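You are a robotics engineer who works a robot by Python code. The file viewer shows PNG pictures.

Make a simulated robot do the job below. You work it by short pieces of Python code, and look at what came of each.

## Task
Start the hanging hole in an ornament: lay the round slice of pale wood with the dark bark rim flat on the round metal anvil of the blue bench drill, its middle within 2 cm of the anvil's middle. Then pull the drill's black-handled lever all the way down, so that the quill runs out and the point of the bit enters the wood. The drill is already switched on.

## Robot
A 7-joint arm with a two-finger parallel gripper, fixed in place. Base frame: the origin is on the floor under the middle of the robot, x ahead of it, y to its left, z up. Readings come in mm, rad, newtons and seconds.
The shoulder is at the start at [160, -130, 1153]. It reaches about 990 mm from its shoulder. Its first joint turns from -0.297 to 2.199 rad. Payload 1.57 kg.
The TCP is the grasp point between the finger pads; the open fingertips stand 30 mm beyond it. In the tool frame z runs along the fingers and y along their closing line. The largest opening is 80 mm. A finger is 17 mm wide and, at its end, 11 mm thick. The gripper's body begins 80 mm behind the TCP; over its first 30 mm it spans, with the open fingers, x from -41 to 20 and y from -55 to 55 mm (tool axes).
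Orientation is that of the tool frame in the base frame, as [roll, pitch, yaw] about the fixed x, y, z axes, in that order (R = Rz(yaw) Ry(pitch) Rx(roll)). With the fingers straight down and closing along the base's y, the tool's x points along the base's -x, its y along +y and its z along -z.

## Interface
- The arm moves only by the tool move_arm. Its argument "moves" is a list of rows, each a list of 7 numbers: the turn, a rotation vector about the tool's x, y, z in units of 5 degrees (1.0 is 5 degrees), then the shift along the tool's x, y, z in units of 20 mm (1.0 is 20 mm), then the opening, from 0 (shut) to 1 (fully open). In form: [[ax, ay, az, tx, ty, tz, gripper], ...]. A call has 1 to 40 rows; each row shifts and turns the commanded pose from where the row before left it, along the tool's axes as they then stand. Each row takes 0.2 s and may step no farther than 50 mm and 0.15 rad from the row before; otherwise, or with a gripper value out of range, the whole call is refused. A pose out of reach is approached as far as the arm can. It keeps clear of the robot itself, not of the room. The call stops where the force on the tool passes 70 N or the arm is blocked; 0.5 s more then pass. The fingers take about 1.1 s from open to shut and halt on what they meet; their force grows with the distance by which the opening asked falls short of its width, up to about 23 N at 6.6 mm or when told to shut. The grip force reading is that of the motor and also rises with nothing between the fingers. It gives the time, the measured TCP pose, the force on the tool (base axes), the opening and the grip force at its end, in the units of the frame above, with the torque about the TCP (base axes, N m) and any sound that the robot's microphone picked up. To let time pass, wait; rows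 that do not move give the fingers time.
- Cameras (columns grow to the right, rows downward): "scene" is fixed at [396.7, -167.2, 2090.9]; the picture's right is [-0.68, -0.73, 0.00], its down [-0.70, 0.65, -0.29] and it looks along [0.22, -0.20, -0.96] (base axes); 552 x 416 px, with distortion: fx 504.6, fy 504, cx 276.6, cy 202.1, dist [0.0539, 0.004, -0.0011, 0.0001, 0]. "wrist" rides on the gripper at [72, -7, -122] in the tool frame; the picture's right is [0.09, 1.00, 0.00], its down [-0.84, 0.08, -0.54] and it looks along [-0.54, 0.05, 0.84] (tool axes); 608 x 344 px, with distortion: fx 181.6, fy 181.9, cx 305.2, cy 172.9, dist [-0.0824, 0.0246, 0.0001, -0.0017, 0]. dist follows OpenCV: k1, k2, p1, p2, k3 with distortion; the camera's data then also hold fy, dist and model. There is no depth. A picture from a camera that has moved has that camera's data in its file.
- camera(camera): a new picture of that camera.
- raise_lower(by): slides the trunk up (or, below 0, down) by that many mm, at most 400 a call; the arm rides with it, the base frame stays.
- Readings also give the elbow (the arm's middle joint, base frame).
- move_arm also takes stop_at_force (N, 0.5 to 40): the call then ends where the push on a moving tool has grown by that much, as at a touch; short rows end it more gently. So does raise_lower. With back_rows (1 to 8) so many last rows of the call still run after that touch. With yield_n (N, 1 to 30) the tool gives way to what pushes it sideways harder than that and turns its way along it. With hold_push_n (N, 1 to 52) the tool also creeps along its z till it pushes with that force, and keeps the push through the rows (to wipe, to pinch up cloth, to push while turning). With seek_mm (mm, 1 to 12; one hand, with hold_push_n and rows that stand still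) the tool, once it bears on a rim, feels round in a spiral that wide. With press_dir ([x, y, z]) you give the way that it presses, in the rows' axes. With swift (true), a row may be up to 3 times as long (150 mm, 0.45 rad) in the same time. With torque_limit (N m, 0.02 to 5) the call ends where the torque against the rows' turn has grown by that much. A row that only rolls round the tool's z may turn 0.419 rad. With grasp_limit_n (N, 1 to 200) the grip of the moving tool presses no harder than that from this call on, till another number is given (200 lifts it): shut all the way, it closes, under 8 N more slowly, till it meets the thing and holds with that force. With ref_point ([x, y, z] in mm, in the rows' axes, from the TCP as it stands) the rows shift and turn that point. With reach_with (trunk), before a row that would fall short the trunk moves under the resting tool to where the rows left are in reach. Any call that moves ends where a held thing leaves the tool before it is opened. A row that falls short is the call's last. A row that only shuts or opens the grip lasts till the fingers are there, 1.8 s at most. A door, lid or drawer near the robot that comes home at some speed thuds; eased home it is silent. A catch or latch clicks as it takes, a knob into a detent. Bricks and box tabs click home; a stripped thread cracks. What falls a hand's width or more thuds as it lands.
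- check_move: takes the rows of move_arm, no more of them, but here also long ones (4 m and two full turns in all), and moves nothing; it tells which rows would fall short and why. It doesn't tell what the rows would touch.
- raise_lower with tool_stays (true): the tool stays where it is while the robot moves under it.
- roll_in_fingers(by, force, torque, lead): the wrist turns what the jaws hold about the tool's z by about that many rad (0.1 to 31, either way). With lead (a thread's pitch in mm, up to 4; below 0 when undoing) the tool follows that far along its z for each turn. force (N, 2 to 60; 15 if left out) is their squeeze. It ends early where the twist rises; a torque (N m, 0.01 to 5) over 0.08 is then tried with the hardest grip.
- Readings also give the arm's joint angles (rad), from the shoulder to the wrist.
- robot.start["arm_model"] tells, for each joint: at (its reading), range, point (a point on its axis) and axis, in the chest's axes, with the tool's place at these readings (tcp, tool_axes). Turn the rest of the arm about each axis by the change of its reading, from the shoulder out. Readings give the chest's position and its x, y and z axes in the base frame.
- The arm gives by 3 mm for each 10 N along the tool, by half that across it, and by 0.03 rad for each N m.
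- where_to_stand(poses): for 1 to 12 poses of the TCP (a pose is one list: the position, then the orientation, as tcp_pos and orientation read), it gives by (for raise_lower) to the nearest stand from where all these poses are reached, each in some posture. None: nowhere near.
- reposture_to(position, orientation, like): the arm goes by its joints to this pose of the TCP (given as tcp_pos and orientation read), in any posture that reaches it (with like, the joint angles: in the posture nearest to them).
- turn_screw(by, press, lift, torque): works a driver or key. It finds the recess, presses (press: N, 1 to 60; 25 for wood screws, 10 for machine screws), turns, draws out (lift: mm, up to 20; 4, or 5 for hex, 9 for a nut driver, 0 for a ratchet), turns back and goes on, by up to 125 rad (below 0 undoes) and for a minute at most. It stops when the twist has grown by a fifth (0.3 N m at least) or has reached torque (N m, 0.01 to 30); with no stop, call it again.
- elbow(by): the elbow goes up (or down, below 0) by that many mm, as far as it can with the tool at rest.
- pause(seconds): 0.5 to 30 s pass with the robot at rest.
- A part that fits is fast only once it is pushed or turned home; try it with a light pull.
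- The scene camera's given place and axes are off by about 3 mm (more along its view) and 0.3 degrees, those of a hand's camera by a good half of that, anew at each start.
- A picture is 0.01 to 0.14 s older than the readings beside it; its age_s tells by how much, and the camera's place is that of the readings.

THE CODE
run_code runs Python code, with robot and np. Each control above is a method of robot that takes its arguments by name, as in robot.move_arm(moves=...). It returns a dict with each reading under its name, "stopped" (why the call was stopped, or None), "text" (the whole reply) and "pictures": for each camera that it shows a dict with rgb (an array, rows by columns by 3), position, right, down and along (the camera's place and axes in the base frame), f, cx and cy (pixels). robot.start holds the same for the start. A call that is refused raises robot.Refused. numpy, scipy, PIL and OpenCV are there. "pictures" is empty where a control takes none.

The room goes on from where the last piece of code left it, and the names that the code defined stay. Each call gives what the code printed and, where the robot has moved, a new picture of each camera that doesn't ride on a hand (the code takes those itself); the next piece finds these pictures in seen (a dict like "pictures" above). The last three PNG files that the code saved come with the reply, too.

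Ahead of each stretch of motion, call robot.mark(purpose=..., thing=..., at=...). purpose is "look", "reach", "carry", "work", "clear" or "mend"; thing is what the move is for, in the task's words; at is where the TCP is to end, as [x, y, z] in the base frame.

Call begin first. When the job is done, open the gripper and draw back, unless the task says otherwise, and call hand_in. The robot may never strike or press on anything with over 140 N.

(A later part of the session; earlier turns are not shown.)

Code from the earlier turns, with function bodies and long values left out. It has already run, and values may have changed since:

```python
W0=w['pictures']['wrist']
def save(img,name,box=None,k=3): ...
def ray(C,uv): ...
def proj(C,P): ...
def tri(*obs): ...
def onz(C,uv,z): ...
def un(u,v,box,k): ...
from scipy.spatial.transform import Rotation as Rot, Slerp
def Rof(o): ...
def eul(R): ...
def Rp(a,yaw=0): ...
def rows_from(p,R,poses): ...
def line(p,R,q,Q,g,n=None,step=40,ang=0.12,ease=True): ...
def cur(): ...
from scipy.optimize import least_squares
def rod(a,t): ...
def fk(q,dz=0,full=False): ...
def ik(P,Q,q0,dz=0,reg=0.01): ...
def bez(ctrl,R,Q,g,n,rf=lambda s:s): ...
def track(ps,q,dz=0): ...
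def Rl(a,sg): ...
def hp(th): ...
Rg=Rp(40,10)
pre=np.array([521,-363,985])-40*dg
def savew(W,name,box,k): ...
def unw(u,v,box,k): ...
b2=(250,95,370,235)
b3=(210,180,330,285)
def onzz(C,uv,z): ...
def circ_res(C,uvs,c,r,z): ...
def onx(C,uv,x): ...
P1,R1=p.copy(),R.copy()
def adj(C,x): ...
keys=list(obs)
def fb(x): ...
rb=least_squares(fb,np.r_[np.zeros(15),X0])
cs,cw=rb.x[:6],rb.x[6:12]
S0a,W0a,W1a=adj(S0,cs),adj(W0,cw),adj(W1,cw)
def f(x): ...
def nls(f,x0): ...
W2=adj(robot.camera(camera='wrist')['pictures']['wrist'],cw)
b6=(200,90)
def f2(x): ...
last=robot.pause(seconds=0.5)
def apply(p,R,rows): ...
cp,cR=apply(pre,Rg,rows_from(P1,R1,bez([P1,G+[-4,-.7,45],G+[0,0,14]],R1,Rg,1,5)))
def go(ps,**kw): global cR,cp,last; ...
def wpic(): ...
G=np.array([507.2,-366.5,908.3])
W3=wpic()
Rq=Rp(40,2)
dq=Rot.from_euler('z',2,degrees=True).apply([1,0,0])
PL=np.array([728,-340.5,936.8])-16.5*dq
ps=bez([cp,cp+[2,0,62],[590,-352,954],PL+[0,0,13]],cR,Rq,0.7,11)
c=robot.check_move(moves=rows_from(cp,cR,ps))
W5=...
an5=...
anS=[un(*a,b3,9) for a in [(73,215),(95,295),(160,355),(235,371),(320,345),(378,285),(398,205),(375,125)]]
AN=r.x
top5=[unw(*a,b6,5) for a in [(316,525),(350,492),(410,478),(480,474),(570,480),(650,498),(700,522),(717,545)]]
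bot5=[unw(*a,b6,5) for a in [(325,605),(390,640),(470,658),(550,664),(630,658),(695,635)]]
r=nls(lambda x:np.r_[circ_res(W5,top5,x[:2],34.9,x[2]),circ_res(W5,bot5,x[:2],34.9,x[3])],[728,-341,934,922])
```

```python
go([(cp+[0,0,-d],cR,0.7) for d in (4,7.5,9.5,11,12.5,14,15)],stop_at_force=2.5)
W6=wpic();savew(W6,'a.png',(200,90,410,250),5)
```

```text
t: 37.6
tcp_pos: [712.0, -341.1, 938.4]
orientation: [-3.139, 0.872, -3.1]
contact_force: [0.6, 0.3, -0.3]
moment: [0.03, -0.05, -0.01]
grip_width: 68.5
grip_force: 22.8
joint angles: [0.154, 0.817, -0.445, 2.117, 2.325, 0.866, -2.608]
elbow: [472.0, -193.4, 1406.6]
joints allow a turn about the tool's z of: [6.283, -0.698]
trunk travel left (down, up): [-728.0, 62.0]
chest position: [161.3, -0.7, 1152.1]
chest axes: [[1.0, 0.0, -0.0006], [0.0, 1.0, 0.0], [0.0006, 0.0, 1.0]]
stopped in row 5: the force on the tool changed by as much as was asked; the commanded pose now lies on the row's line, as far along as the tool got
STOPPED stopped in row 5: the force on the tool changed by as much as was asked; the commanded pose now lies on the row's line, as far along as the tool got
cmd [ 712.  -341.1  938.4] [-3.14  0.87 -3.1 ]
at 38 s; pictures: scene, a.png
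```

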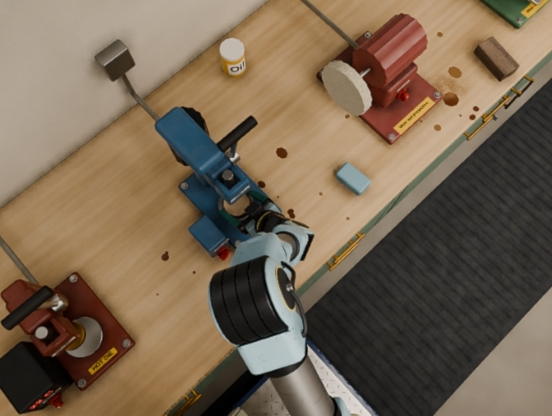

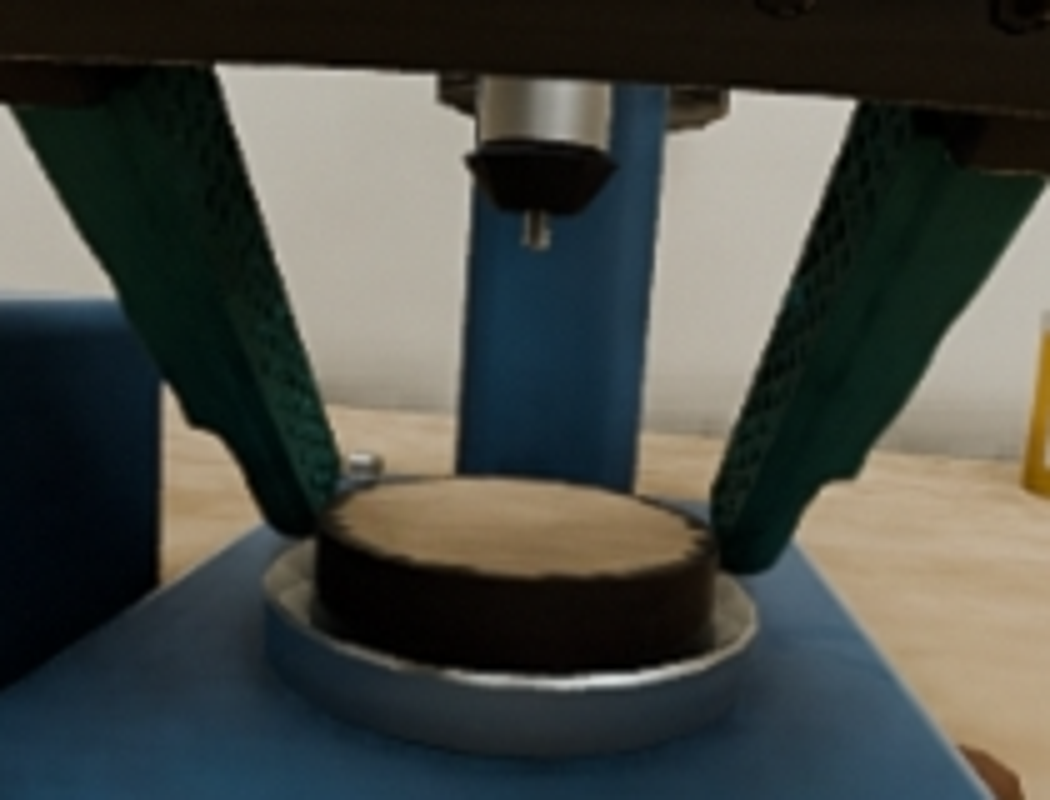

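```python
cp=np.array([711.5,-341.1,938.6]);cR=Rq
def grid(x,y,z,n=5): return np.stack(np.meshgrid(np.linspace(*x,n),np.linspace(*y,n),np.linspace(*z,n)),-1).reshape(-1,3)
GP=np.vstack([grid((-8.5,8.5),(40,52),(0,30)),grid((-8.5,8.5),(-52,-40),(0,30)),grid((-10,10),(40,62),(-80,0)),grid((-10,10),(-62,-40),(-80,0)),grid((-41,20),(-55,55),(-110,-80),7),grid((-50,50),(-50,50),(-230,-110),7),grid((50,95),(-35,25),(-150,-105))])
BOX={'head':((696,860),(-370,-311),(1030,1115)),'cover':((755,900),(-375,-305),(1100,1160)),'quill':((714,744),(-354,-324),(968,1030)),'base':((640,860),(-413,-267),(880,906)),'sw':((630,745),(-268,-200),(880,956)),'handle':((726,752),(-432,-342),(1210,1250)),'stem':((735,770),(-393,-378),(1070,1220))}
def clear(ps):
    out={}
    for k,b in BOX.items():
        b=np.array(b);m=[]
        for P,Q,g in ps:
            X=P+GP@Q.T;m.append(np.linalg.norm(np.maximum(0,np.maximum(b[:,0]-X,X-b[:,1])),axis=1).min())
        out[k]=(round(min(m)),int(np.argmin(m)))
    return out
Hm=np.array([739,-386,1231.]);Rpre=Rl(62,1);preL=Hm-65*Rpre[:,2]
sm=lambda s:np.clip((s-0.12)/0.88,0,1)
ctrl=[cp,[635,-343,962],[580,-355,985],[620,-386,1305],preL]
print(clear(bez(ctrl,cR,Rpre,1,100,sm)))
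ps=bez(ctrl,cR,Rpre,1,17,sm);print(track(ps,np.array(last['joint angles'])))
rows=np.array(rows_from(cp,cR,ps));print(np.linalg.norm(rows[:,:3],axis=1).max()*np.radians(5),np.linalg.norm(rows[:,3:6],axis=1).max()*20)
H=np.array([762,-386,1072.]);RL=160
print(robot.check_move(moves=rows_from(cp,cR,ps+[(hp(t),Rl(90-t,1),1) for t in range(8,131,10)]))['text'])
```

```text
{'head': (22, 0), 'cover': (71, 65), 'quill': (28, 0), 'base': (7, 0), 'sw': (11, 0), 'handle': (9, 83), 'stem': (33, 78)}
[[ 703.25 -341.35  941.18    0.16    0.81   -0.45    2.14    2.33    0.88   -2.62    0.  ]
 [ 684.37 -342.36  948.18    0.17    0.78   -0.46    2.19    2.32    0.9    -2.64    0.  ]
 [ 659.99 -344.88  963.14    0.18    0.73   -0.48    2.26    2.28    0.91   -2.63    0.  ]
 [ 641.68 -348.39  984.96    0.2     0.64   -0.48    2.3     2.25    0.85   -2.52    0.  ]
 [ 630.04 -352.24 1010.97    0.21    0.54   -0.48    2.32    2.18    0.75   -2.36    0.  ]
 [ 623.43 -356.07 1038.73    0.23    0.45   -0.46    2.32    2.08    0.65   -2.16    0.  ]
 [ 620.36 -359.78 1067.13    0.24    0.36   -0.44    2.3     1.93    0.54   -1.9     0.  ]
 [ 619.94 -363.36 1095.72    0.23    0.29   -0.43    2.26    1.71    0.46   -1.55    0.  ]
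 [ 621.68 -366.83 1124.27    0.18    0.24   -0.49    2.21    1.43    0.44   -1.13    0.  ]
 [ 625.35 -370.18 1152.65    0.09    0.21   -0.58    2.14    1.15    0.46   -0.72    0.  ]
 [ 630.9  -373.42 1180.74   -0.      0.19   -0.67    2.07    0.93    0.53   -0.36    0.  ]
 [ 638.5  -376.55 1208.35   -0.07    0.19   -0.74    1.98    0.77    0.61   -0.07    0.  ]
 [ 648.58 -379.56 1235.17   -0.11    0.21   -0.8     1.87    0.68    0.72    0.16    0.  ]
 [ 662.12 -382.39 1260.42   -0.13    0.25   -0.83    1.76    0.65    0.84    0.35    0.  ]
 [ 681.37 -384.84 1281.51   -0.12    0.31   -0.85    1.63    0.65    0.96    0.51    0.  ]
 [ 699.88 -385.89 1288.83   -0.1     0.37   -0.86    1.53    0.67    1.03    0.61    0.  ]
 [ 708.48 -386.   1288.39   -0.09    0.4    -0.85    1.5     0.69    1.06    0.65    0.  ]]
0.12378633834430486 28.81436821768802
every row is in reach
at 40 s; pictures: scene
```

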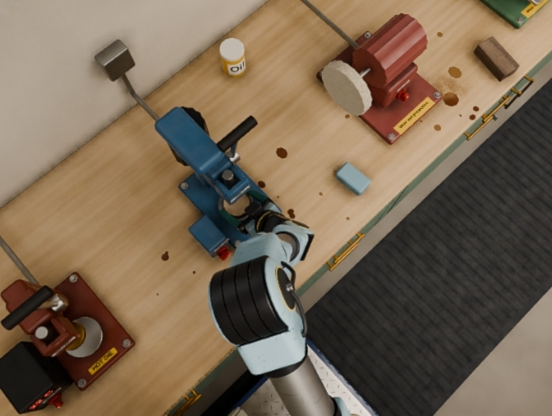

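```python
ctrl=[cp,[635,-343,962],[590,-355,985],[595,-386,1335],preL]
print(clear(bez(ctrl,cR,Rpre,1,100,sm)))
ps=bez(ctrl,cR,Rpre,1,17,sm)
c=robot.check_move(moves=rows_from(cp,cR,ps));print(c['text'])
if 'every row' in c['text'] and clear(bez(ctrl,cR,Rpre,1,100,sm))['handle'][0]>=14:
    robot.mark(purpose='clear',thing='round slice of pale wood',at=cp.tolist())
    go([(cp,cR,1)])
    if last['grip_width']>78:
        robot.mark(purpose='reach',thing="drill's black-handled lever",at=Hm.tolist())
        go(ps)
        W7=wpic();save(W7['rgb'],'b.png',None,2)
        S7=adj(robot.camera(camera='scene')['pictures']['scene'],cs)
```

```text
{'head': (22, 0), 'cover': (81, 61), 'quill': (28, 0), 'base': (7, 0), 'sw': (11, 0), 'handle': (23, 81), 'stem': (46, 76)}
every row is in reach
t: 42.9
tcp_pos: [712.7, -341.5, 938.6]
orientation: [-3.138, 0.872, -3.099]
contact_force: [-0.8, 1.0, -0.3]
mean force: [-0.31, -0.15, -0.21]
moment: [-0.02, -0.02, 0.01]
grip_width: 80.0
grip_force: 0.0
joint angles: [0.154, 0.817, -0.445, 2.115, 2.323, 0.862, -2.606]
elbow: [472.0, -193.4, 1406.6]
joints allow a turn about the tool's z of: [6.283, -0.698]
trunk travel left (down, up): [-728.0, 62.0]
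chest position: [161.3, -0.8, 1152.1]
chest axes: [[1.0, 0.0, -0.0006], [0.0, 1.0, 0.0], [0.0006, 0.0, 1.0]]
cmd [ 711.5 -341.1  938.6] [-3.14  0.87 -3.11]
t: 46.9
tcp_pos: [710.3, -385.8, 1292.0]
orientation: [2.659, 0.004, 1.571]
contact_force: [0.0, -0.3, 0.2]
moment: [-0.03, -0.01, -0.01]
grip_width: 80.0
grip_force: 0.0
joint angles: [0.014, 0.356, -0.688, 1.482, 0.586, 1.035, 0.726]
elbow: [328.5, -156.7, 1519.2]
joints allow a turn about the tool's z of: [2.443, -4.014]
trunk travel left (down, up): [-728.0, 62.0]
chest position: [161.1, -0.7, 1152.3]
chest axes: [[1.0, 0.0, -0.0005], [0.0, 1.0, 0.0], [0.0005, 0.0, 1.0]]
cmd [ 708.48 -386.   1288.39] [2.65 0.   1.57]
at 48 s; pictures: scene, b.png
```

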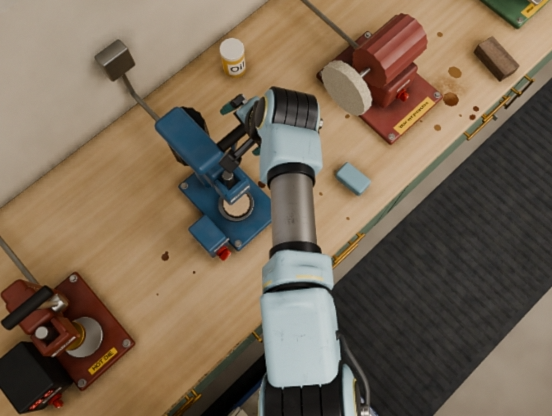

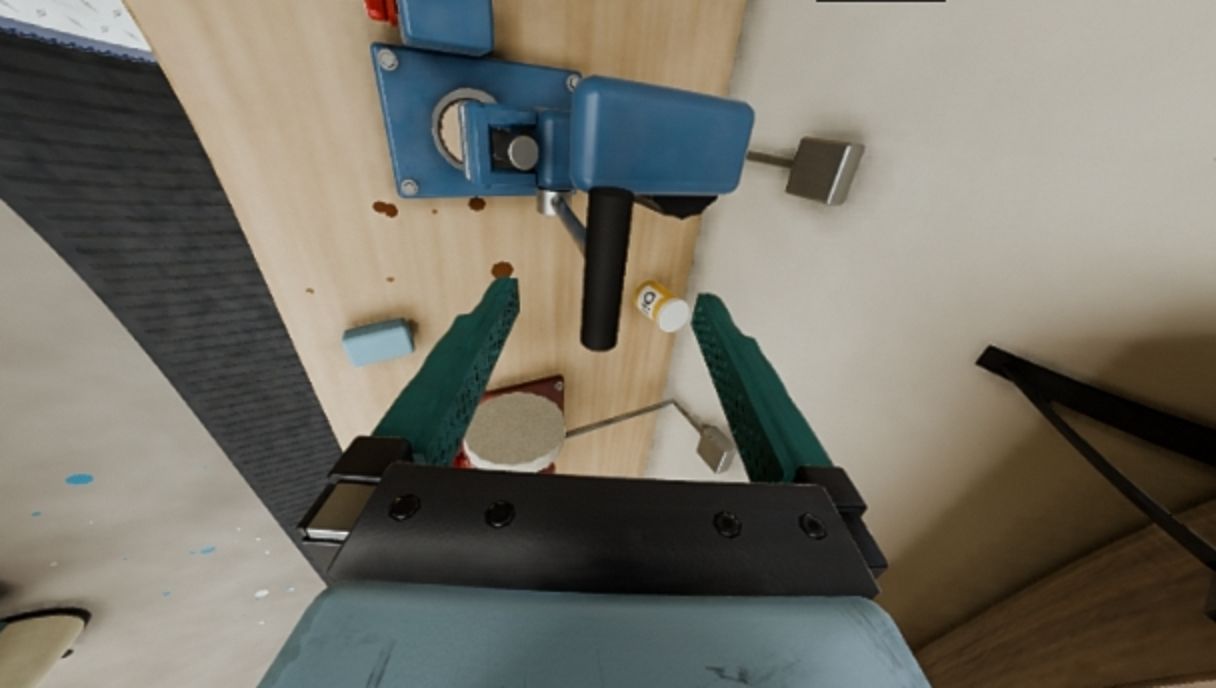

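```python
W7=wpic();print(W7['position'],cp+cR@[72,-3,-122])
b7=(230,55,340,185);save(W7['rgb'],'a.png',b7,8)
b8=(150,165,215,210);save(W0['rgb'],'b.png',b8,16)
save(S7['rgb'],'c.png',(200,160,280,240),10)
```

```text
[ 651.24 -314.25 1398.44] [ 648.56 -314.   1394.7 ]
at 50 s; pictures: a.png, b.png, c.png
```

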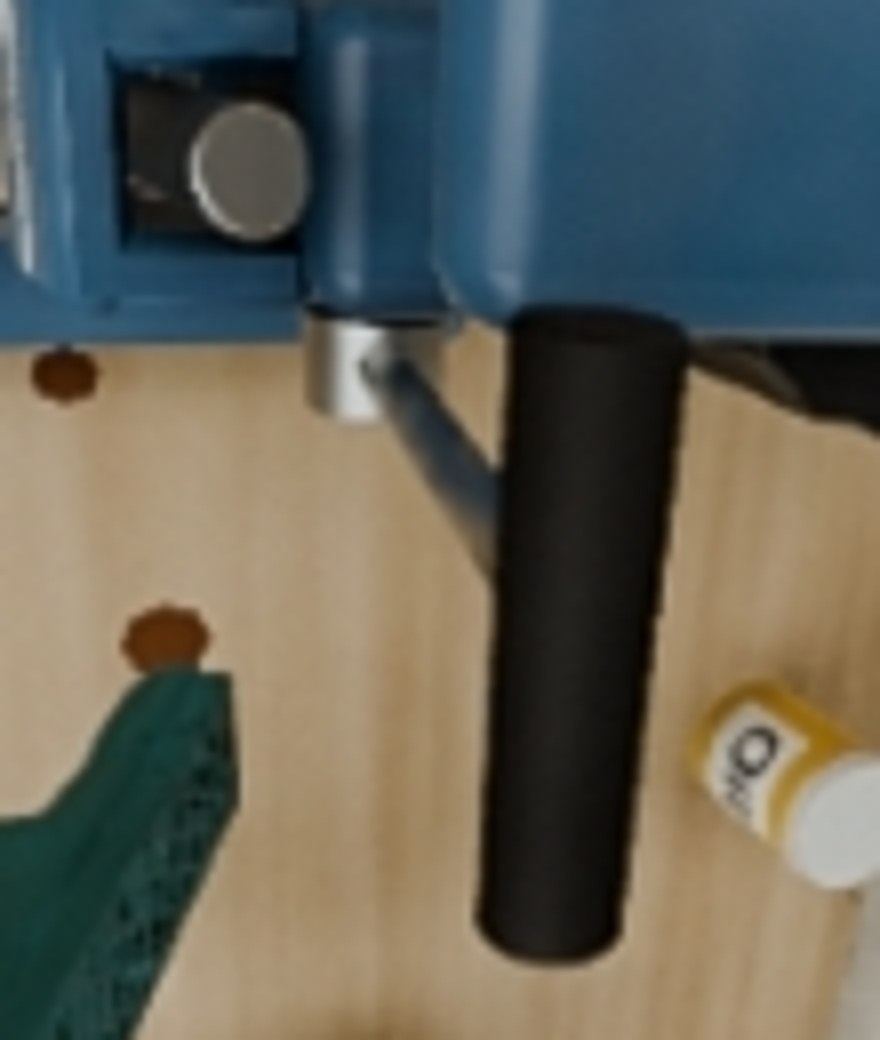

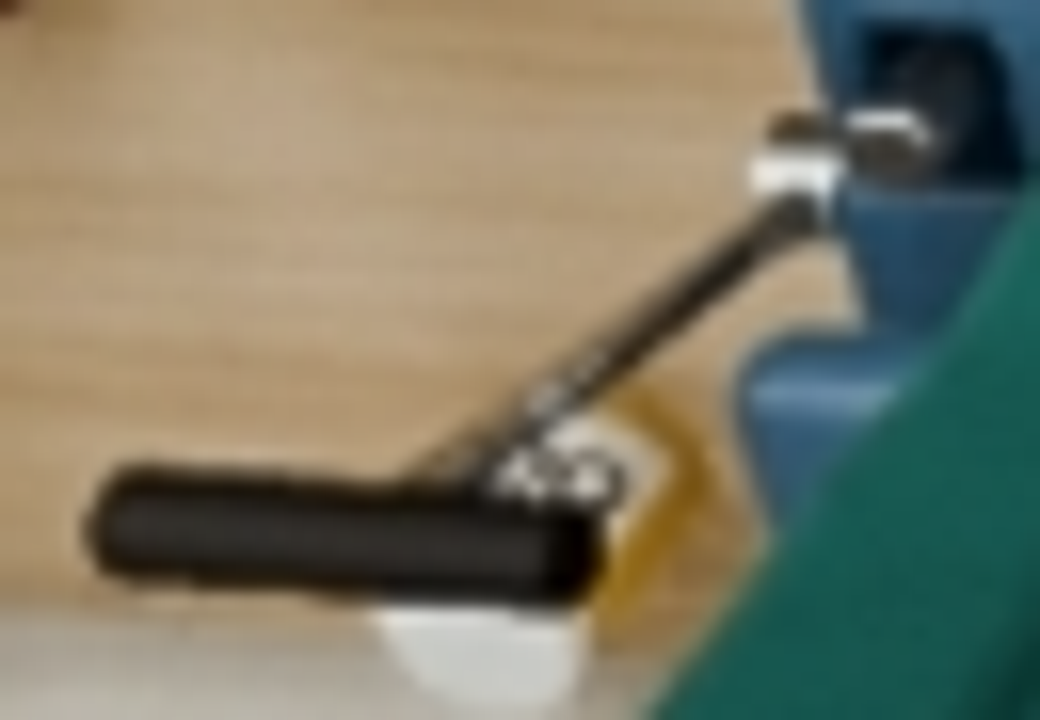

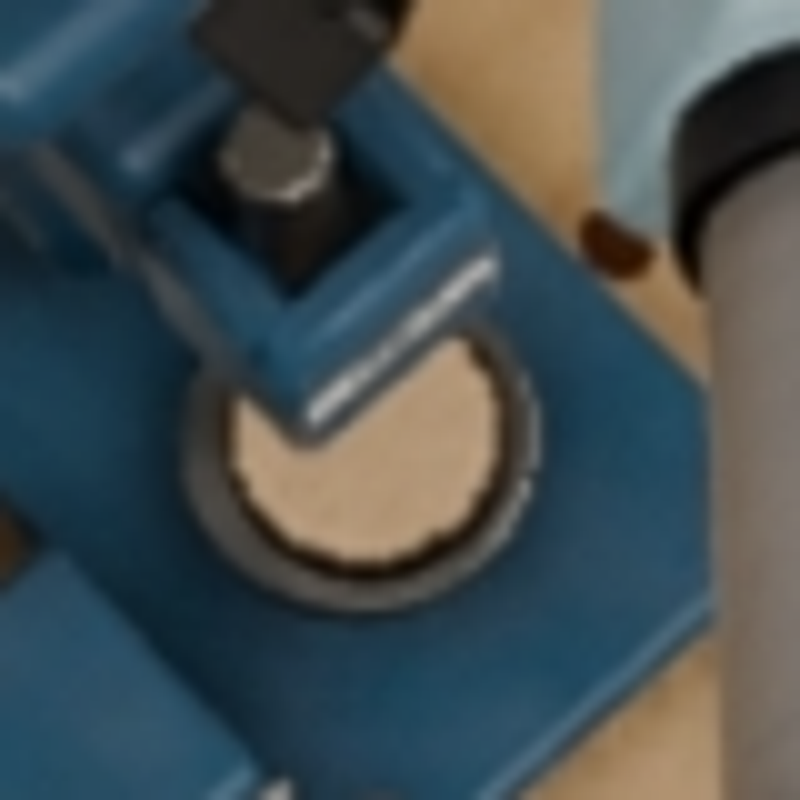

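```python
def cyl(obs,x0):
    rs_=[ray(C,uv) for C,uv in obs]
    def f(x):
        out=[]
        for o,d in rs_:
            n=np.array([d[2],-d[0]]);n/=np.linalg.norm(n);out.append((abs(n@(x[:2]-o[[0,2]]))-x[2]))
        return np.array(out)
    r=least_squares(f,x0);return r.x,r.fun
ba=(200,105)
hd=[(W7,un(*a,b7,8)) for a in [(510,340),(686,350),(477,915),(622,925),(492,640),(654,640)]]+[(W0a,un(*a,b8,16)) for a in [(300,476),(300,592)]]+[(S0a,un(*a,ba,12)) for a in [(400,292),(490,385)]]
print('handle',*cyl(hd,[738,1231,9]))
hb=[(W7,un(*a,b7,8)) for a in [(306,360),(445,365)]]+[(W1a,unw(*a,b2,8)) for a in [(712,165),(708,281)]]+[(W0a,un(*a,b8,16)) for a in [(800,115),(815,236)]]+[(S0a,un(*a,ba,12)) for a in [(455,678)]]
print('hub',*cyl(hb,[762,1072,15]))
print('near',tri((W7,un(598,328,b7,8)),(W0a,un(572,552,b8,16)),(S0a,un(243,515,ba,12))))
print('far',tri((W7,un(549,925,b7,8)),(W0a,un(122,522,b8,16)),(S0a,un(652,170,ba,12))))
print('stem root',tri((W7,un(388,372,b7,8)),(W0a,un(798,210,b8,16)),(S0a,un(388,610,ba,12))))
print('quilltop',tri((W7,un(250,171,b7,8)),(W0a,un(886,147,b8,16)),(S0a,un(331,838,ba,12))))
for k,uv in {'stain1':(502,270),'boltFR':(408,187),'boltFL':(388,59),'stain5':(390,279)}.items():
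    i=keys.index(k);P=rb.x[15+3*i:18+3*i];print(k,P,onz(W7,un(*uv,(0,0),2),P[2]))
```

```text
handle [ 737.39 1238.45   10.4 ] [ 0.22 -0.12  0.25  0.35  0.3   0.11  0.08  0.07 -0.4  -0.85]
hub [ 770.17 1070.63   15.27] [ 0.04  0.74  0.73  0.58 -0.89 -1.41  0.2 ]
near (array([ 737.6, -344.9, 1237. ]), [0.8, 0.0, 0.8])
far (array([ 736.3, -427.7, 1240.4]), [0.2, 0.2, 0.1])
stem root (array([ 766.9, -382.7, 1087.3]), [1.6, 1.0, 1.4])
quilltop (array([ 731.5, -342.3, 1110.8]), [0.6, 0.6, 1.2])
stain1 [ 760.04 -524.61  882.46] [ 759.9 -525.2  882.5]
boltFR [ 653.36 -401.31  905.84] [ 653.1 -403.   905.8]
boltFL [ 653.35 -279.8   904.3 ] [ 655.  -282.1  904.3]
stain5 [ 611.67 -519.33  882.76] [ 611.6 -521.4  882.8]
at 50 s; pictures: none, as the robot has not moved
```

```python
H=np.array([769.0,-385.5,1070.5]);RL=170.3;T0=10.9
Hm=hp(T0);print(Hm)
robot.mark(purpose='reach',thing="drill's black-handled lever",at=Hm.tolist())
go(bez([cp,Hm-32*Rl(72,1)[:,2],Hm],cR,Rl(90-T0,1),0.75,6))
W8=wpic();save(W8['rgb'],'a.png',None,2)
if not last['stopped'] and np.linalg.norm(last['contact_force'])<4:
    go([(cp,cR,0)])
    W9=wpic();save(W9['rgb'],'b.png',None,2)
```

```text
[ 736.8  -385.5  1237.73]
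t: 51.8
tcp_pos: [735.6, -385.2, 1239.4]
orientation: [2.949, 0.001, 1.573]
contact_force: [-1.2, 0.4, 0.0]
moment: [0.01, 0.0, 0.0]
grip_width: 60.1
grip_force: 0.1
joint angles: [0.045, 0.59, -0.686, 1.234, 0.489, 1.293, 0.852]
elbow: [408.4, -169.6, 1469.1]
joints allow a turn about the tool's z of: [2.443, -4.189]
trunk travel left (down, up): [-728.0, 62.0]
chest position: [161.2, -0.7, 1152.2]
chest axes: [[1.0, 0.0, -0.0006], [0.0, 1.0, 0.0], [0.0006, 0.0, 1.0]]
cmd [ 736.8  -385.5  1237.73] [2.95 0.   1.57]
t: 53.5
tcp_pos: [734.5, -385.4, 1237.9]
orientation: [2.951, 0.001, 1.573]
contact_force: [-2.4, -1.0, 0.9]
mean force: [-1.09, -0.08, 0.1]
moment: [0.0, -0.05, -0.02]
grip_width: 20.3
grip_force: 22.7
joint angles: [0.044, 0.588, -0.686, 1.239, 0.487, 1.29, 0.85]
elbow: [406.7, -166.7, 1472.1]
joints allow a turn about the tool's z of: [2.443, -4.189]
trunk travel left (down, up): [-728.0, 62.0]
chest position: [161.2, -0.8, 1152.2]
chest axes: [[1.0, 0.0, -0.0005], [0.0, 1.0, 0.0001], [0.0005, -0.0001, 1.0]]
cmd [ 736.8  -385.5  1237.73] [2.95 0.   1.57]
at 54 s; pictures: scene, a.png, b.png
```

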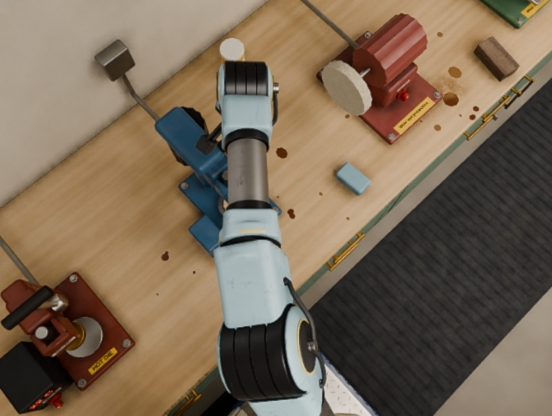

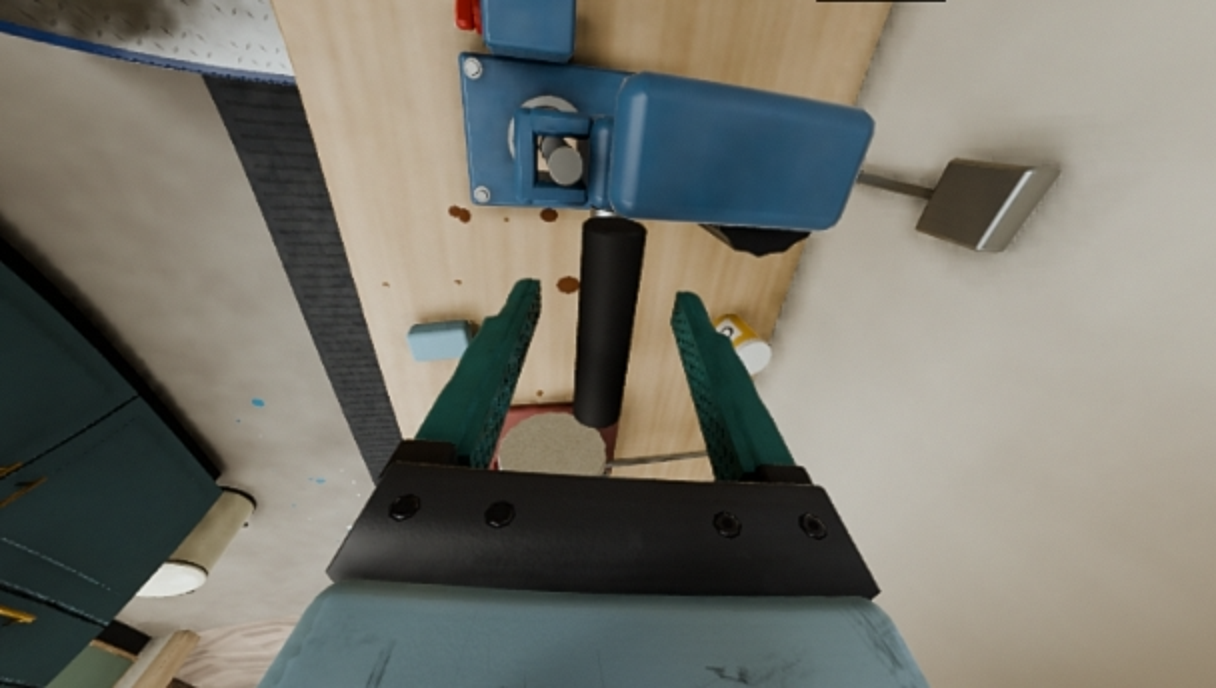

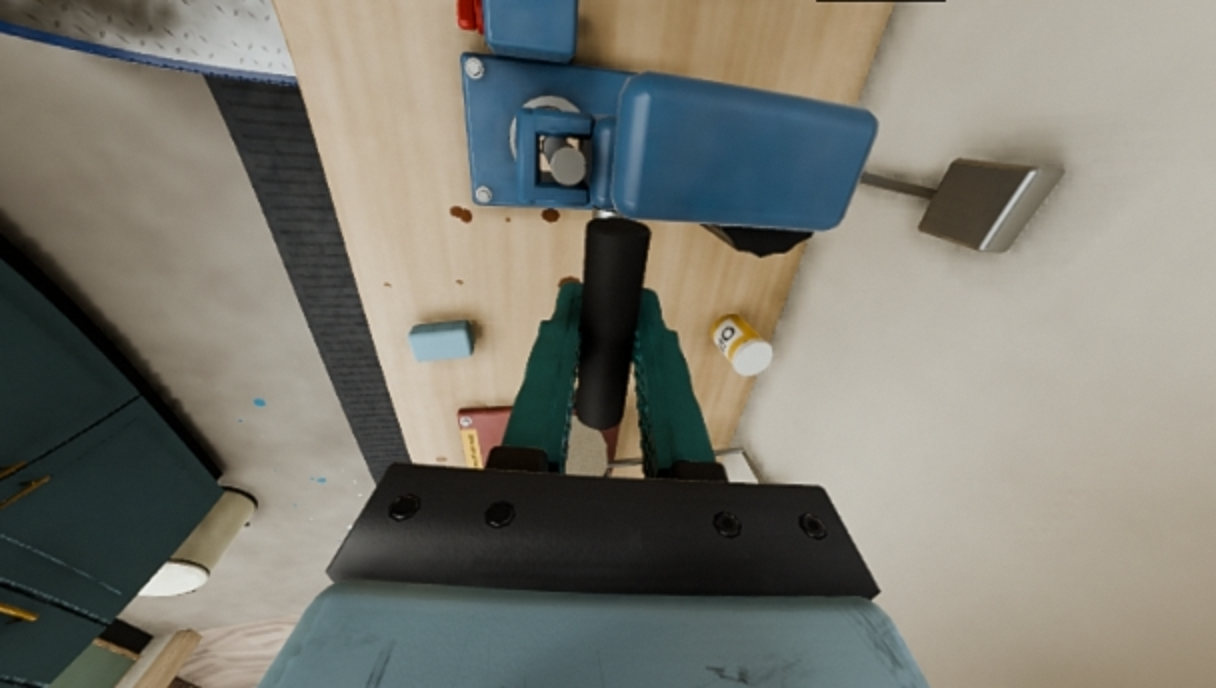

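```python
def arc(ths,g=0): return [(hp(t),Rl(90-t,1),g) for t in ths]
tr=track(arc(np.arange(15,121,5)),np.array(last['joint angles']))
for t in tr[::3]: print(t,fk(t[3:10],0,True)[2][3].round())
print(robot.check_move(moves=rows_from(cp,cR,arc(np.arange(15,126,5))))['text'])
def state():
    p,R=cur();d=p-H;th=np.degrees(np.arctan2(-d[0],d[2]));F=np.array(last.get('mean force',last['contact_force']))
    t=np.radians(th);print('theta %.1f radius %.1f  F resist %.1f radial %.1f side %.1f'%(th,np.hypot(d[0],d[2]),F@[np.cos(t),0,np.sin(t)],F@[-np.sin(t),0,np.cos(t)],F[1]))
robot.mark(purpose='work',thing="drill's black-handled lever",at=hp(53).tolist())
go(arc([12.5,16,21,26,31,36,41,46,50.5,53]));state()
W10=wpic();save(W10['rgb'],'a.png',None,2);save(W10['rgb'],'b.png',(190,10,330,120),7)
```

```text
[ 724.92 -385.5  1235.      0.03    0.53   -0.68    1.36    0.51    1.18    0.8     0.  ] [ 388. -161. 1487.]
[ 683.85 -385.5  1217.98    0.06    0.32   -0.63    1.74    0.7     0.8     0.54    0.  ] [ 315. -161. 1527.]
[ 648.58 -385.5  1190.92    0.21    0.22   -0.51    2.06    1.25    0.6    -0.09    0.  ] [ 272. -172. 1541.]
[ 621.52 -385.5  1155.65    0.3     0.27   -0.52    2.29    1.92    0.82   -0.83    0.  ] [ 287. -189. 1534.]
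[ 604.5  -385.5  1114.58    0.41    0.48   -0.5     2.42    2.22    1.3    -1.19    0.  ] [ 351. -232. 1496.]
[ 598.7  -385.5  1070.5     0.53    0.78   -0.38    2.42    2.35    1.77   -1.4     0.  ] [ 417. -298. 1416.]
[ 604.5  -385.5  1026.42    0.76    1.04   -0.09    2.28    2.3     2.01   -1.65    0.  ] [ 423. -384. 1326.]
[ 621.52 -385.5   985.35    1.01    1.31    0.24    2.04    2.06    2.01   -1.9     0.  ] [ 380. -462. 1221.]
every row is in reach
t: 58.3
tcp_pos: [633.2, -384.6, 1176.2]
orientation: [2.217, 0.001, 1.568]
contact_force: [3.5, 0.3, 0.1]
moment: [-0.01, -0.18, 0.0]
grip_width: 20.3
grip_force: 23.4
joint angles: [0.33, 0.201, -0.426, 2.189, 1.63, 0.63, -0.51]
elbow: [265.3, -182.7, 1542.5]
joints allow a turn about the tool's z of: [3.491, -2.443]
trunk travel left (down, up): [-728.0, 62.0]
chest position: [161.2, -0.7, 1152.2]
chest axes: [[1.0, 0.0001, -0.0005], [-0.0001, 1.0, 0.0001], [0.0005, -0.0001, 1.0]]
cmd [ 632.99 -385.5  1172.99] [2.22 0.   1.57]
theta 52.1 radius 172.1  F resist 2.2 radial -2.7 side 0.3
at 59 s; pictures: scene, a.png, b.png
```

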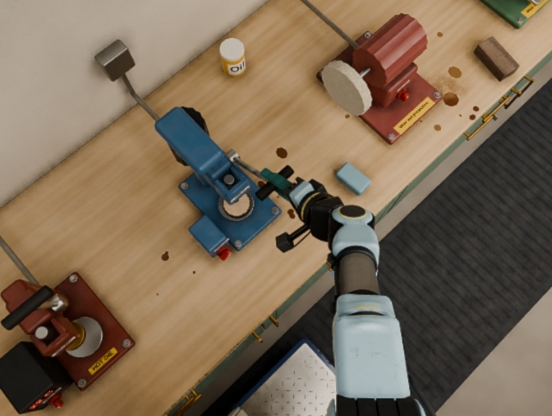

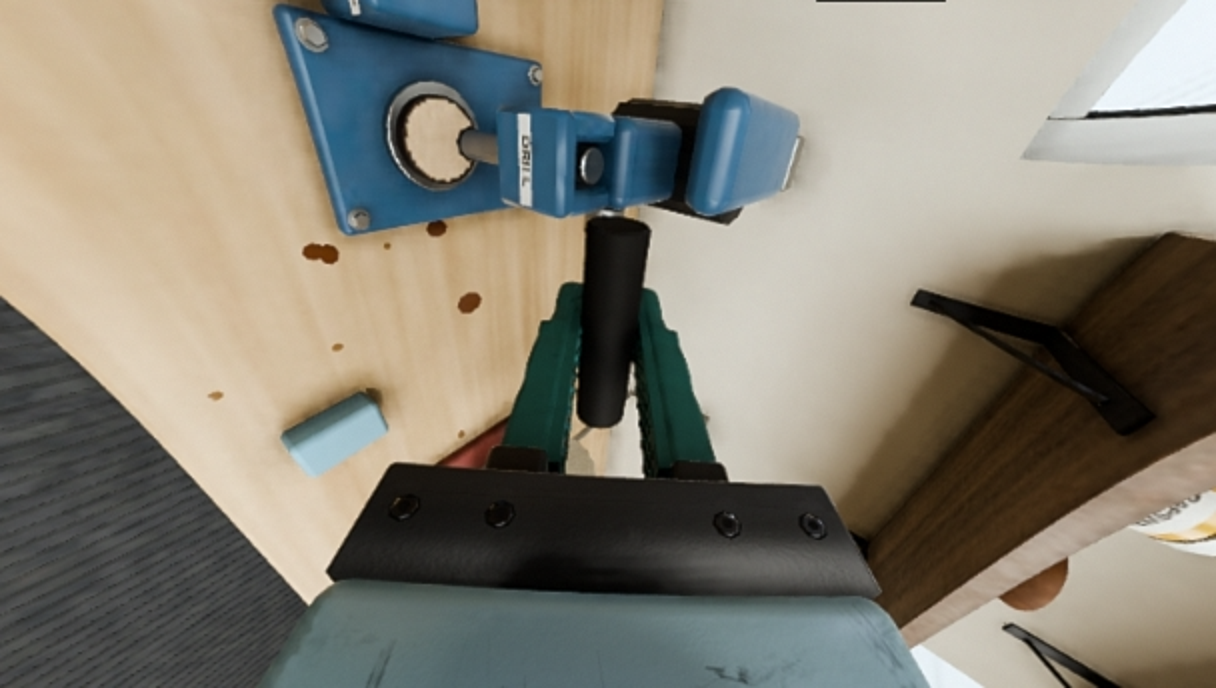

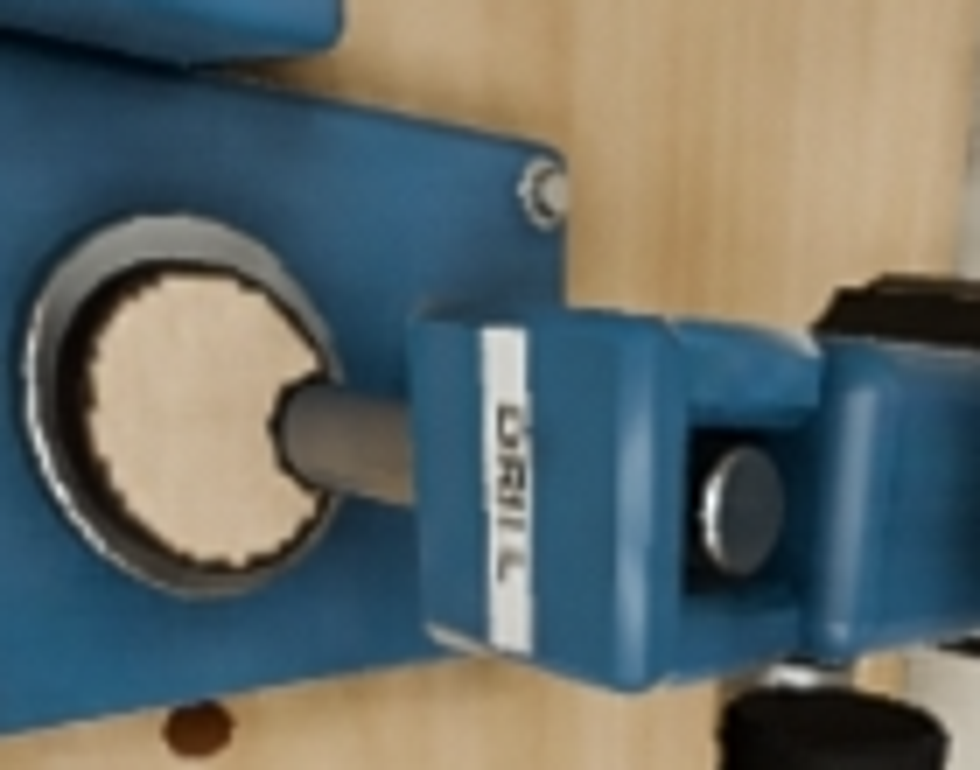

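```python
b9=(190,10)
print('quill top',onx(W10,un(742,510,b9,7),731.5),'chuck front rim',onx(W10,un(283,430,b9,7),718.5),onx(W5,unw(537,200,b6,5),716))
```

```text
quill top [ 731.5 -341.9 1086.1] chuck front rim [ 718.5 -340.7  962.2] [ 716.  -339.1  985.4]
at 59 s; pictures: none, as the robot has not moved
```

```python
robot.mark(purpose='work',thing="drill's black-handled lever",at=hp(96).tolist())
go(arc([55,59,64,69,74,79,83,85]));state()
W11=wpic()
if not last['stopped'] and np.linalg.norm(last['contact_force'])<15:
    go(arc(np.arange(86.5,108,1.5)),stop_at_force=12);state()
W12=wpic()
save(np.rot90(W11['rgb'][20:130,180:330]),'a.png',None,7);save(np.rot90(W12['rgb'][20:130,180:330]),'b.png',None,7);save(W12['rgb'],'c.png',None,2)
```

```text
t: 60.9
tcp_pos: [597.2, -385.8, 1090.9]
orientation: [1.657, 0.003, 1.572]
contact_force: [-0.5, -1.8, 10.1]
moment: [0.08, 0.16, 0.04]
grip_width: 20.3
grip_force: 22.5
joint angles: [0.536, 0.644, -0.38, 2.445, 2.3, 1.593, -1.358]
elbow: [382.3, -283.1, 1453.0]
joints allow a turn about the tool's z of: [5.76, -2.094]
trunk travel left (down, up): [-728.0, 62.0]
chest position: [158.8, 0.9, 1154.0]
chest axes: [[1.0, 0.0, -0.0001], [0.0, 1.0, 0.0001], [0.0001, -0.0001, 1.0]]
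cmd [ 599.35 -385.5  1085.34] [1.66 0.   1.57]
theta 83.2 radius 173.0  F resist 10.0 radial 1.7 side -1.8
t: 62.3
tcp_pos: [598.2, -385.3, 1091.2]
orientation: [1.634, 0.001, 1.568]
contact_force: [0.4, 0.6, 5.1]
moment: [0.09, -0.09, 0.03]
grip_width: 20.3
grip_force: 22.9
joint angles: [0.543, 0.653, -0.37, 2.445, 2.309, 1.62, -1.367]
elbow: [389.4, -284.0, 1450.4]
joints allow a turn about the tool's z of: [5.934, -2.094]
trunk travel left (down, up): [-729.0, 61.0]
chest position: [159.1, 0.9, 1153.5]
chest axes: [[1.0, 0.0, -0.0003], [0.0, 1.0, 0.0001], [0.0003, -0.0001, 1.0]]
heard: thud
stopped in row 3: the force on the tool changed by as much as was asked; the commanded pose now lies on the row's line, as far along as the tool got
STOPPED stopped in row 3: the force on the tool changed by as much as was asked; the commanded pose now lies on the row's line, as far along as the tool got
cmd [ 598.2 -385.3 1091.2] [1.63 0.   1.57]
theta 83.1 radius 172.0  F resist 5.1 radial 0.2 side 0.6
at 63 s; pictures: scene, a.png, b.png, c.png
```

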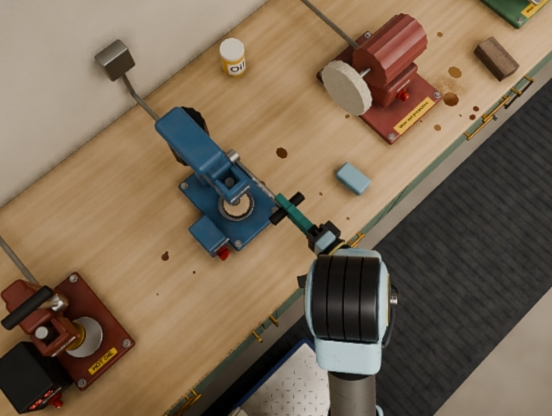

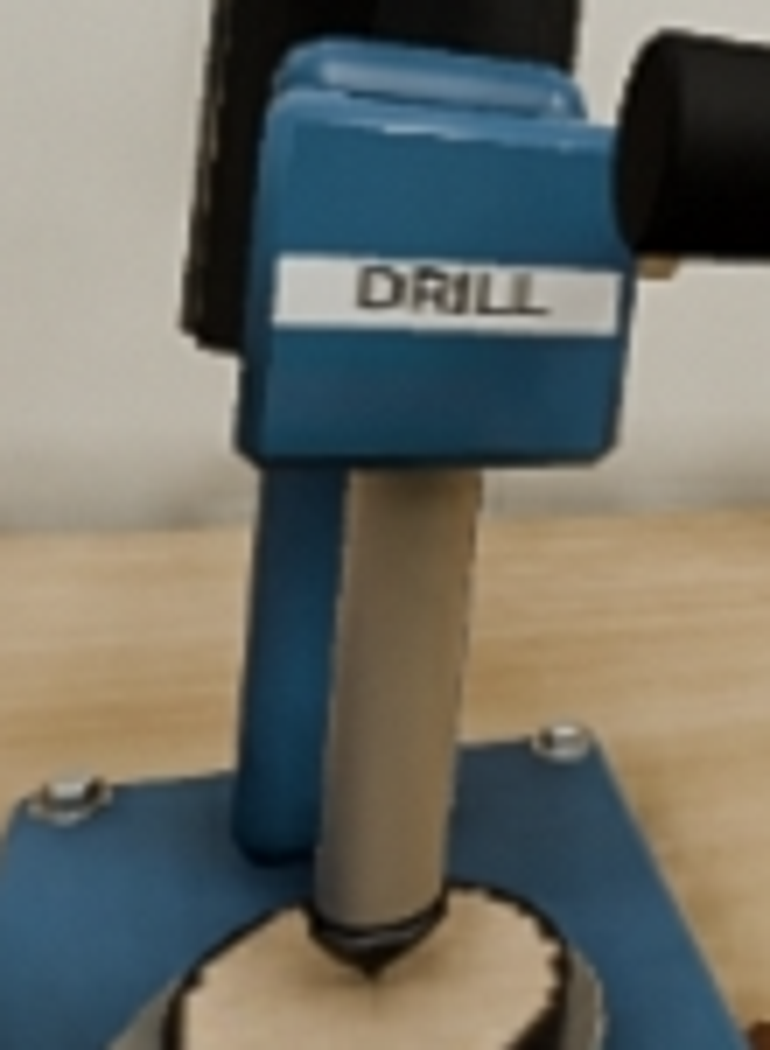

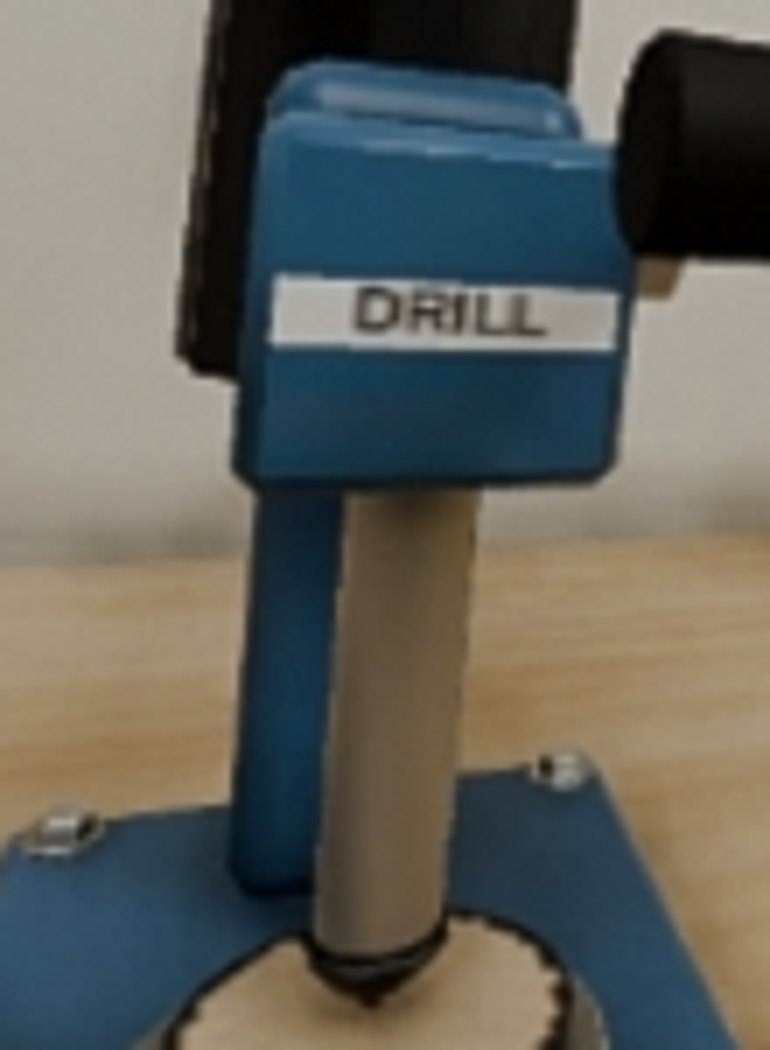

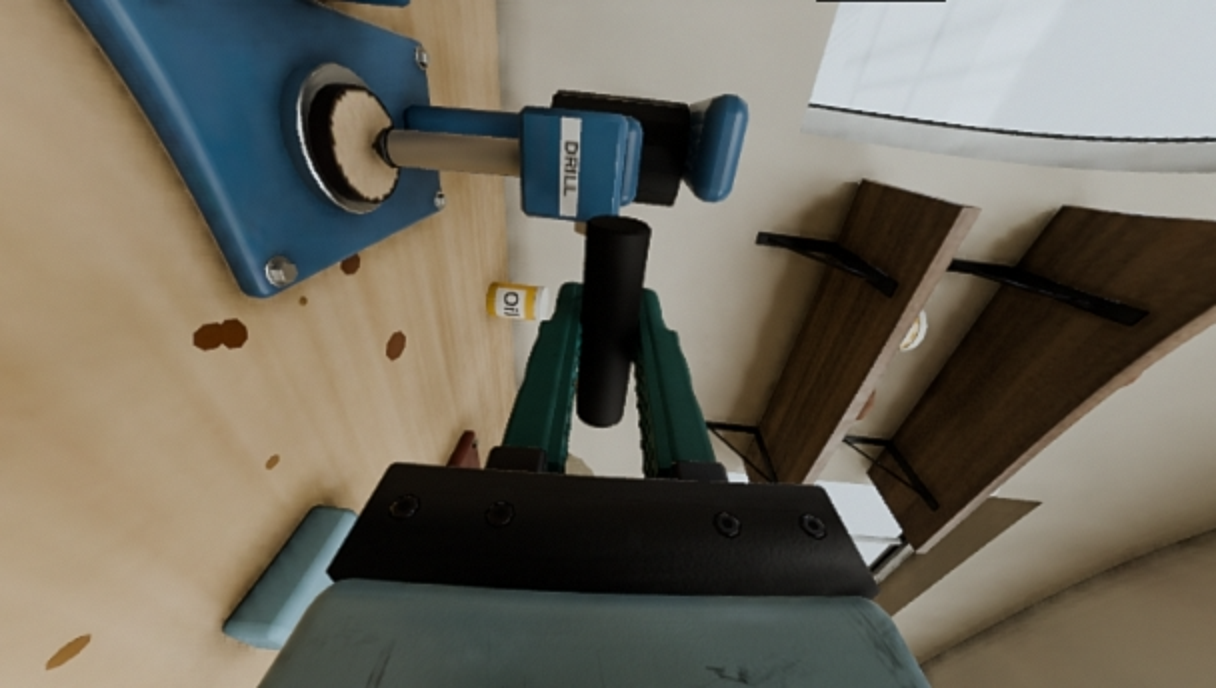

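```python
ims=[wpic() for _ in range(4)];W13=ims[0]
av=np.mean([w['rgb'] for w in ims],0).astype(np.uint8)
b10=(135,25,225,112);save(av,'a.png',b10,12)
S13=adj(robot.camera(camera='scene')['pictures']['scene'],cs);save(S13['rgb'],'b.png',(150,100,450,416),3)
print(W13['position'])
for z in (909.5,921.5,926,930,940): print(z,(proj(W13,[730.5,-341.5,z])[0]-b10[:2]+.5)*12)
```

```text
[ 477.57 -313.25 1096.04]
909.5 [499.53 558.88]
921.5 [602.56 567.21]
926 [641.35 570.32]
930 [675.91 573.09]
940 [762.65 580.04]
at 66 s; pictures: a.png, b.png
```

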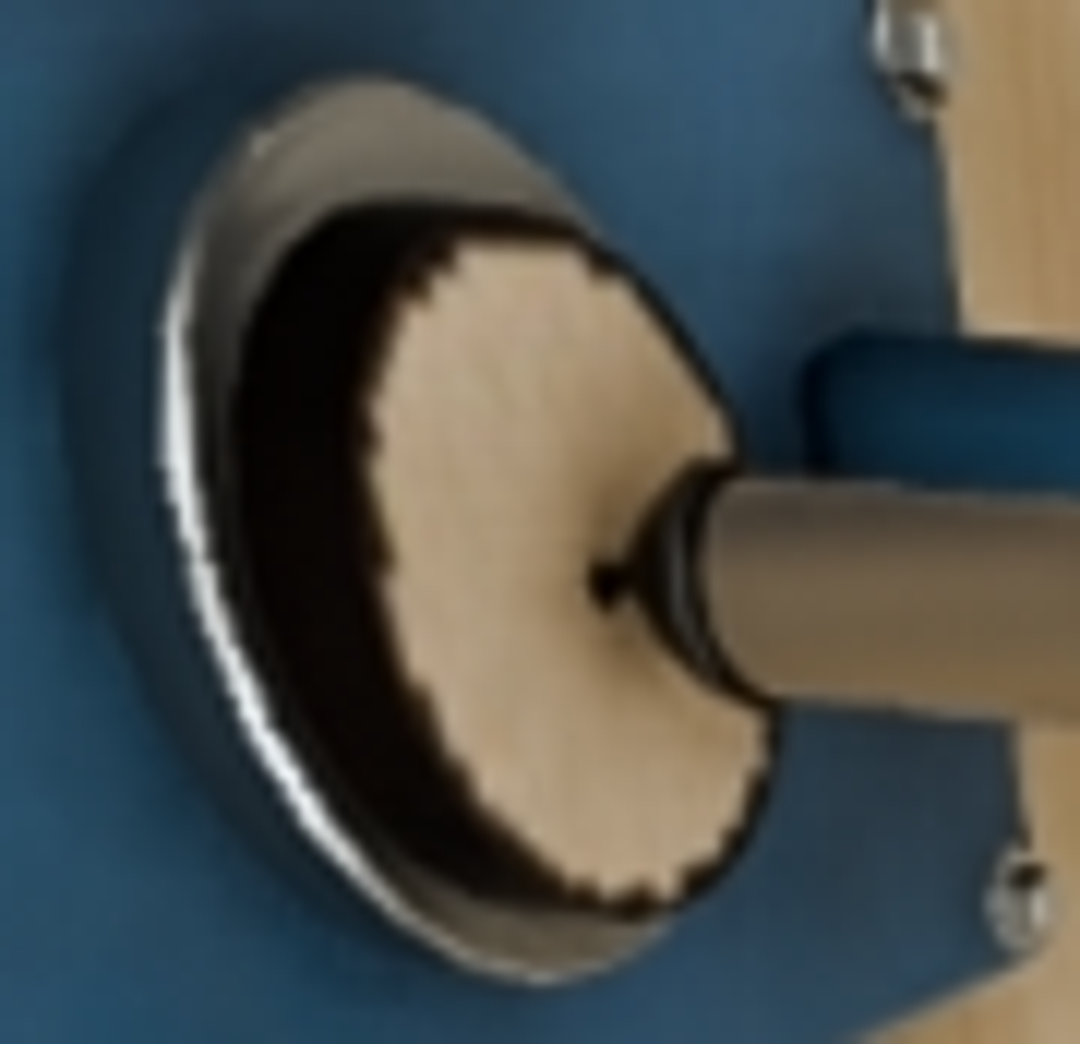

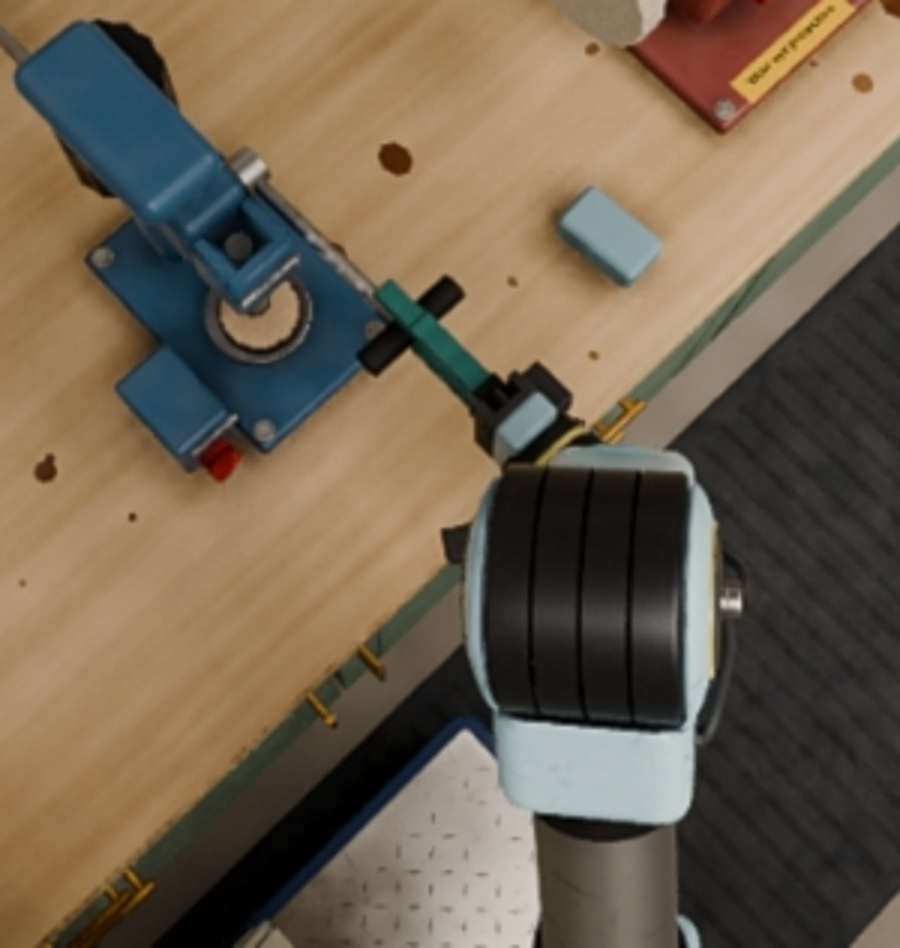

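```python
A=np.hstack([W11['rgb'][52:97,170:215],W12['rgb'][52:97,166:211]]);save(A,'a.png',None,14)
print(onx(W13,un(697,580,b10,12),718.5))
r=nls(lambda x:np.array(circ_res(W13,[un(*a,b10,12) for a in [(560,222),(650,290),(735,430),(783,730),(755,835),(690,900)]],x[:2],34.9,921.3)+circ_res(W13,[un(*a,b10,12) for a in [(340,215),(265,290),(235,420),(255,590),(340,770),(440,872)]],x[:2],34.9,909.5)),[729,-341]);print(r.x)
r=nls(lambda x:np.array(circ_res(W13,[un(*a,b10,12) for a in [(360,72),(480,125),(250,135),(175,270),(160,430),(200,640),(300,830),(420,945),(540,987),(640,950)]],x[:2],x[2],909.5)),[729,-341,44]);print(r.x)
```

```text
[ 718.5 -340.7  940.1]
[ 730.03 -343.57]
[ 731.23 -343.12   44.01]
at 66 s; pictures: a.png
```

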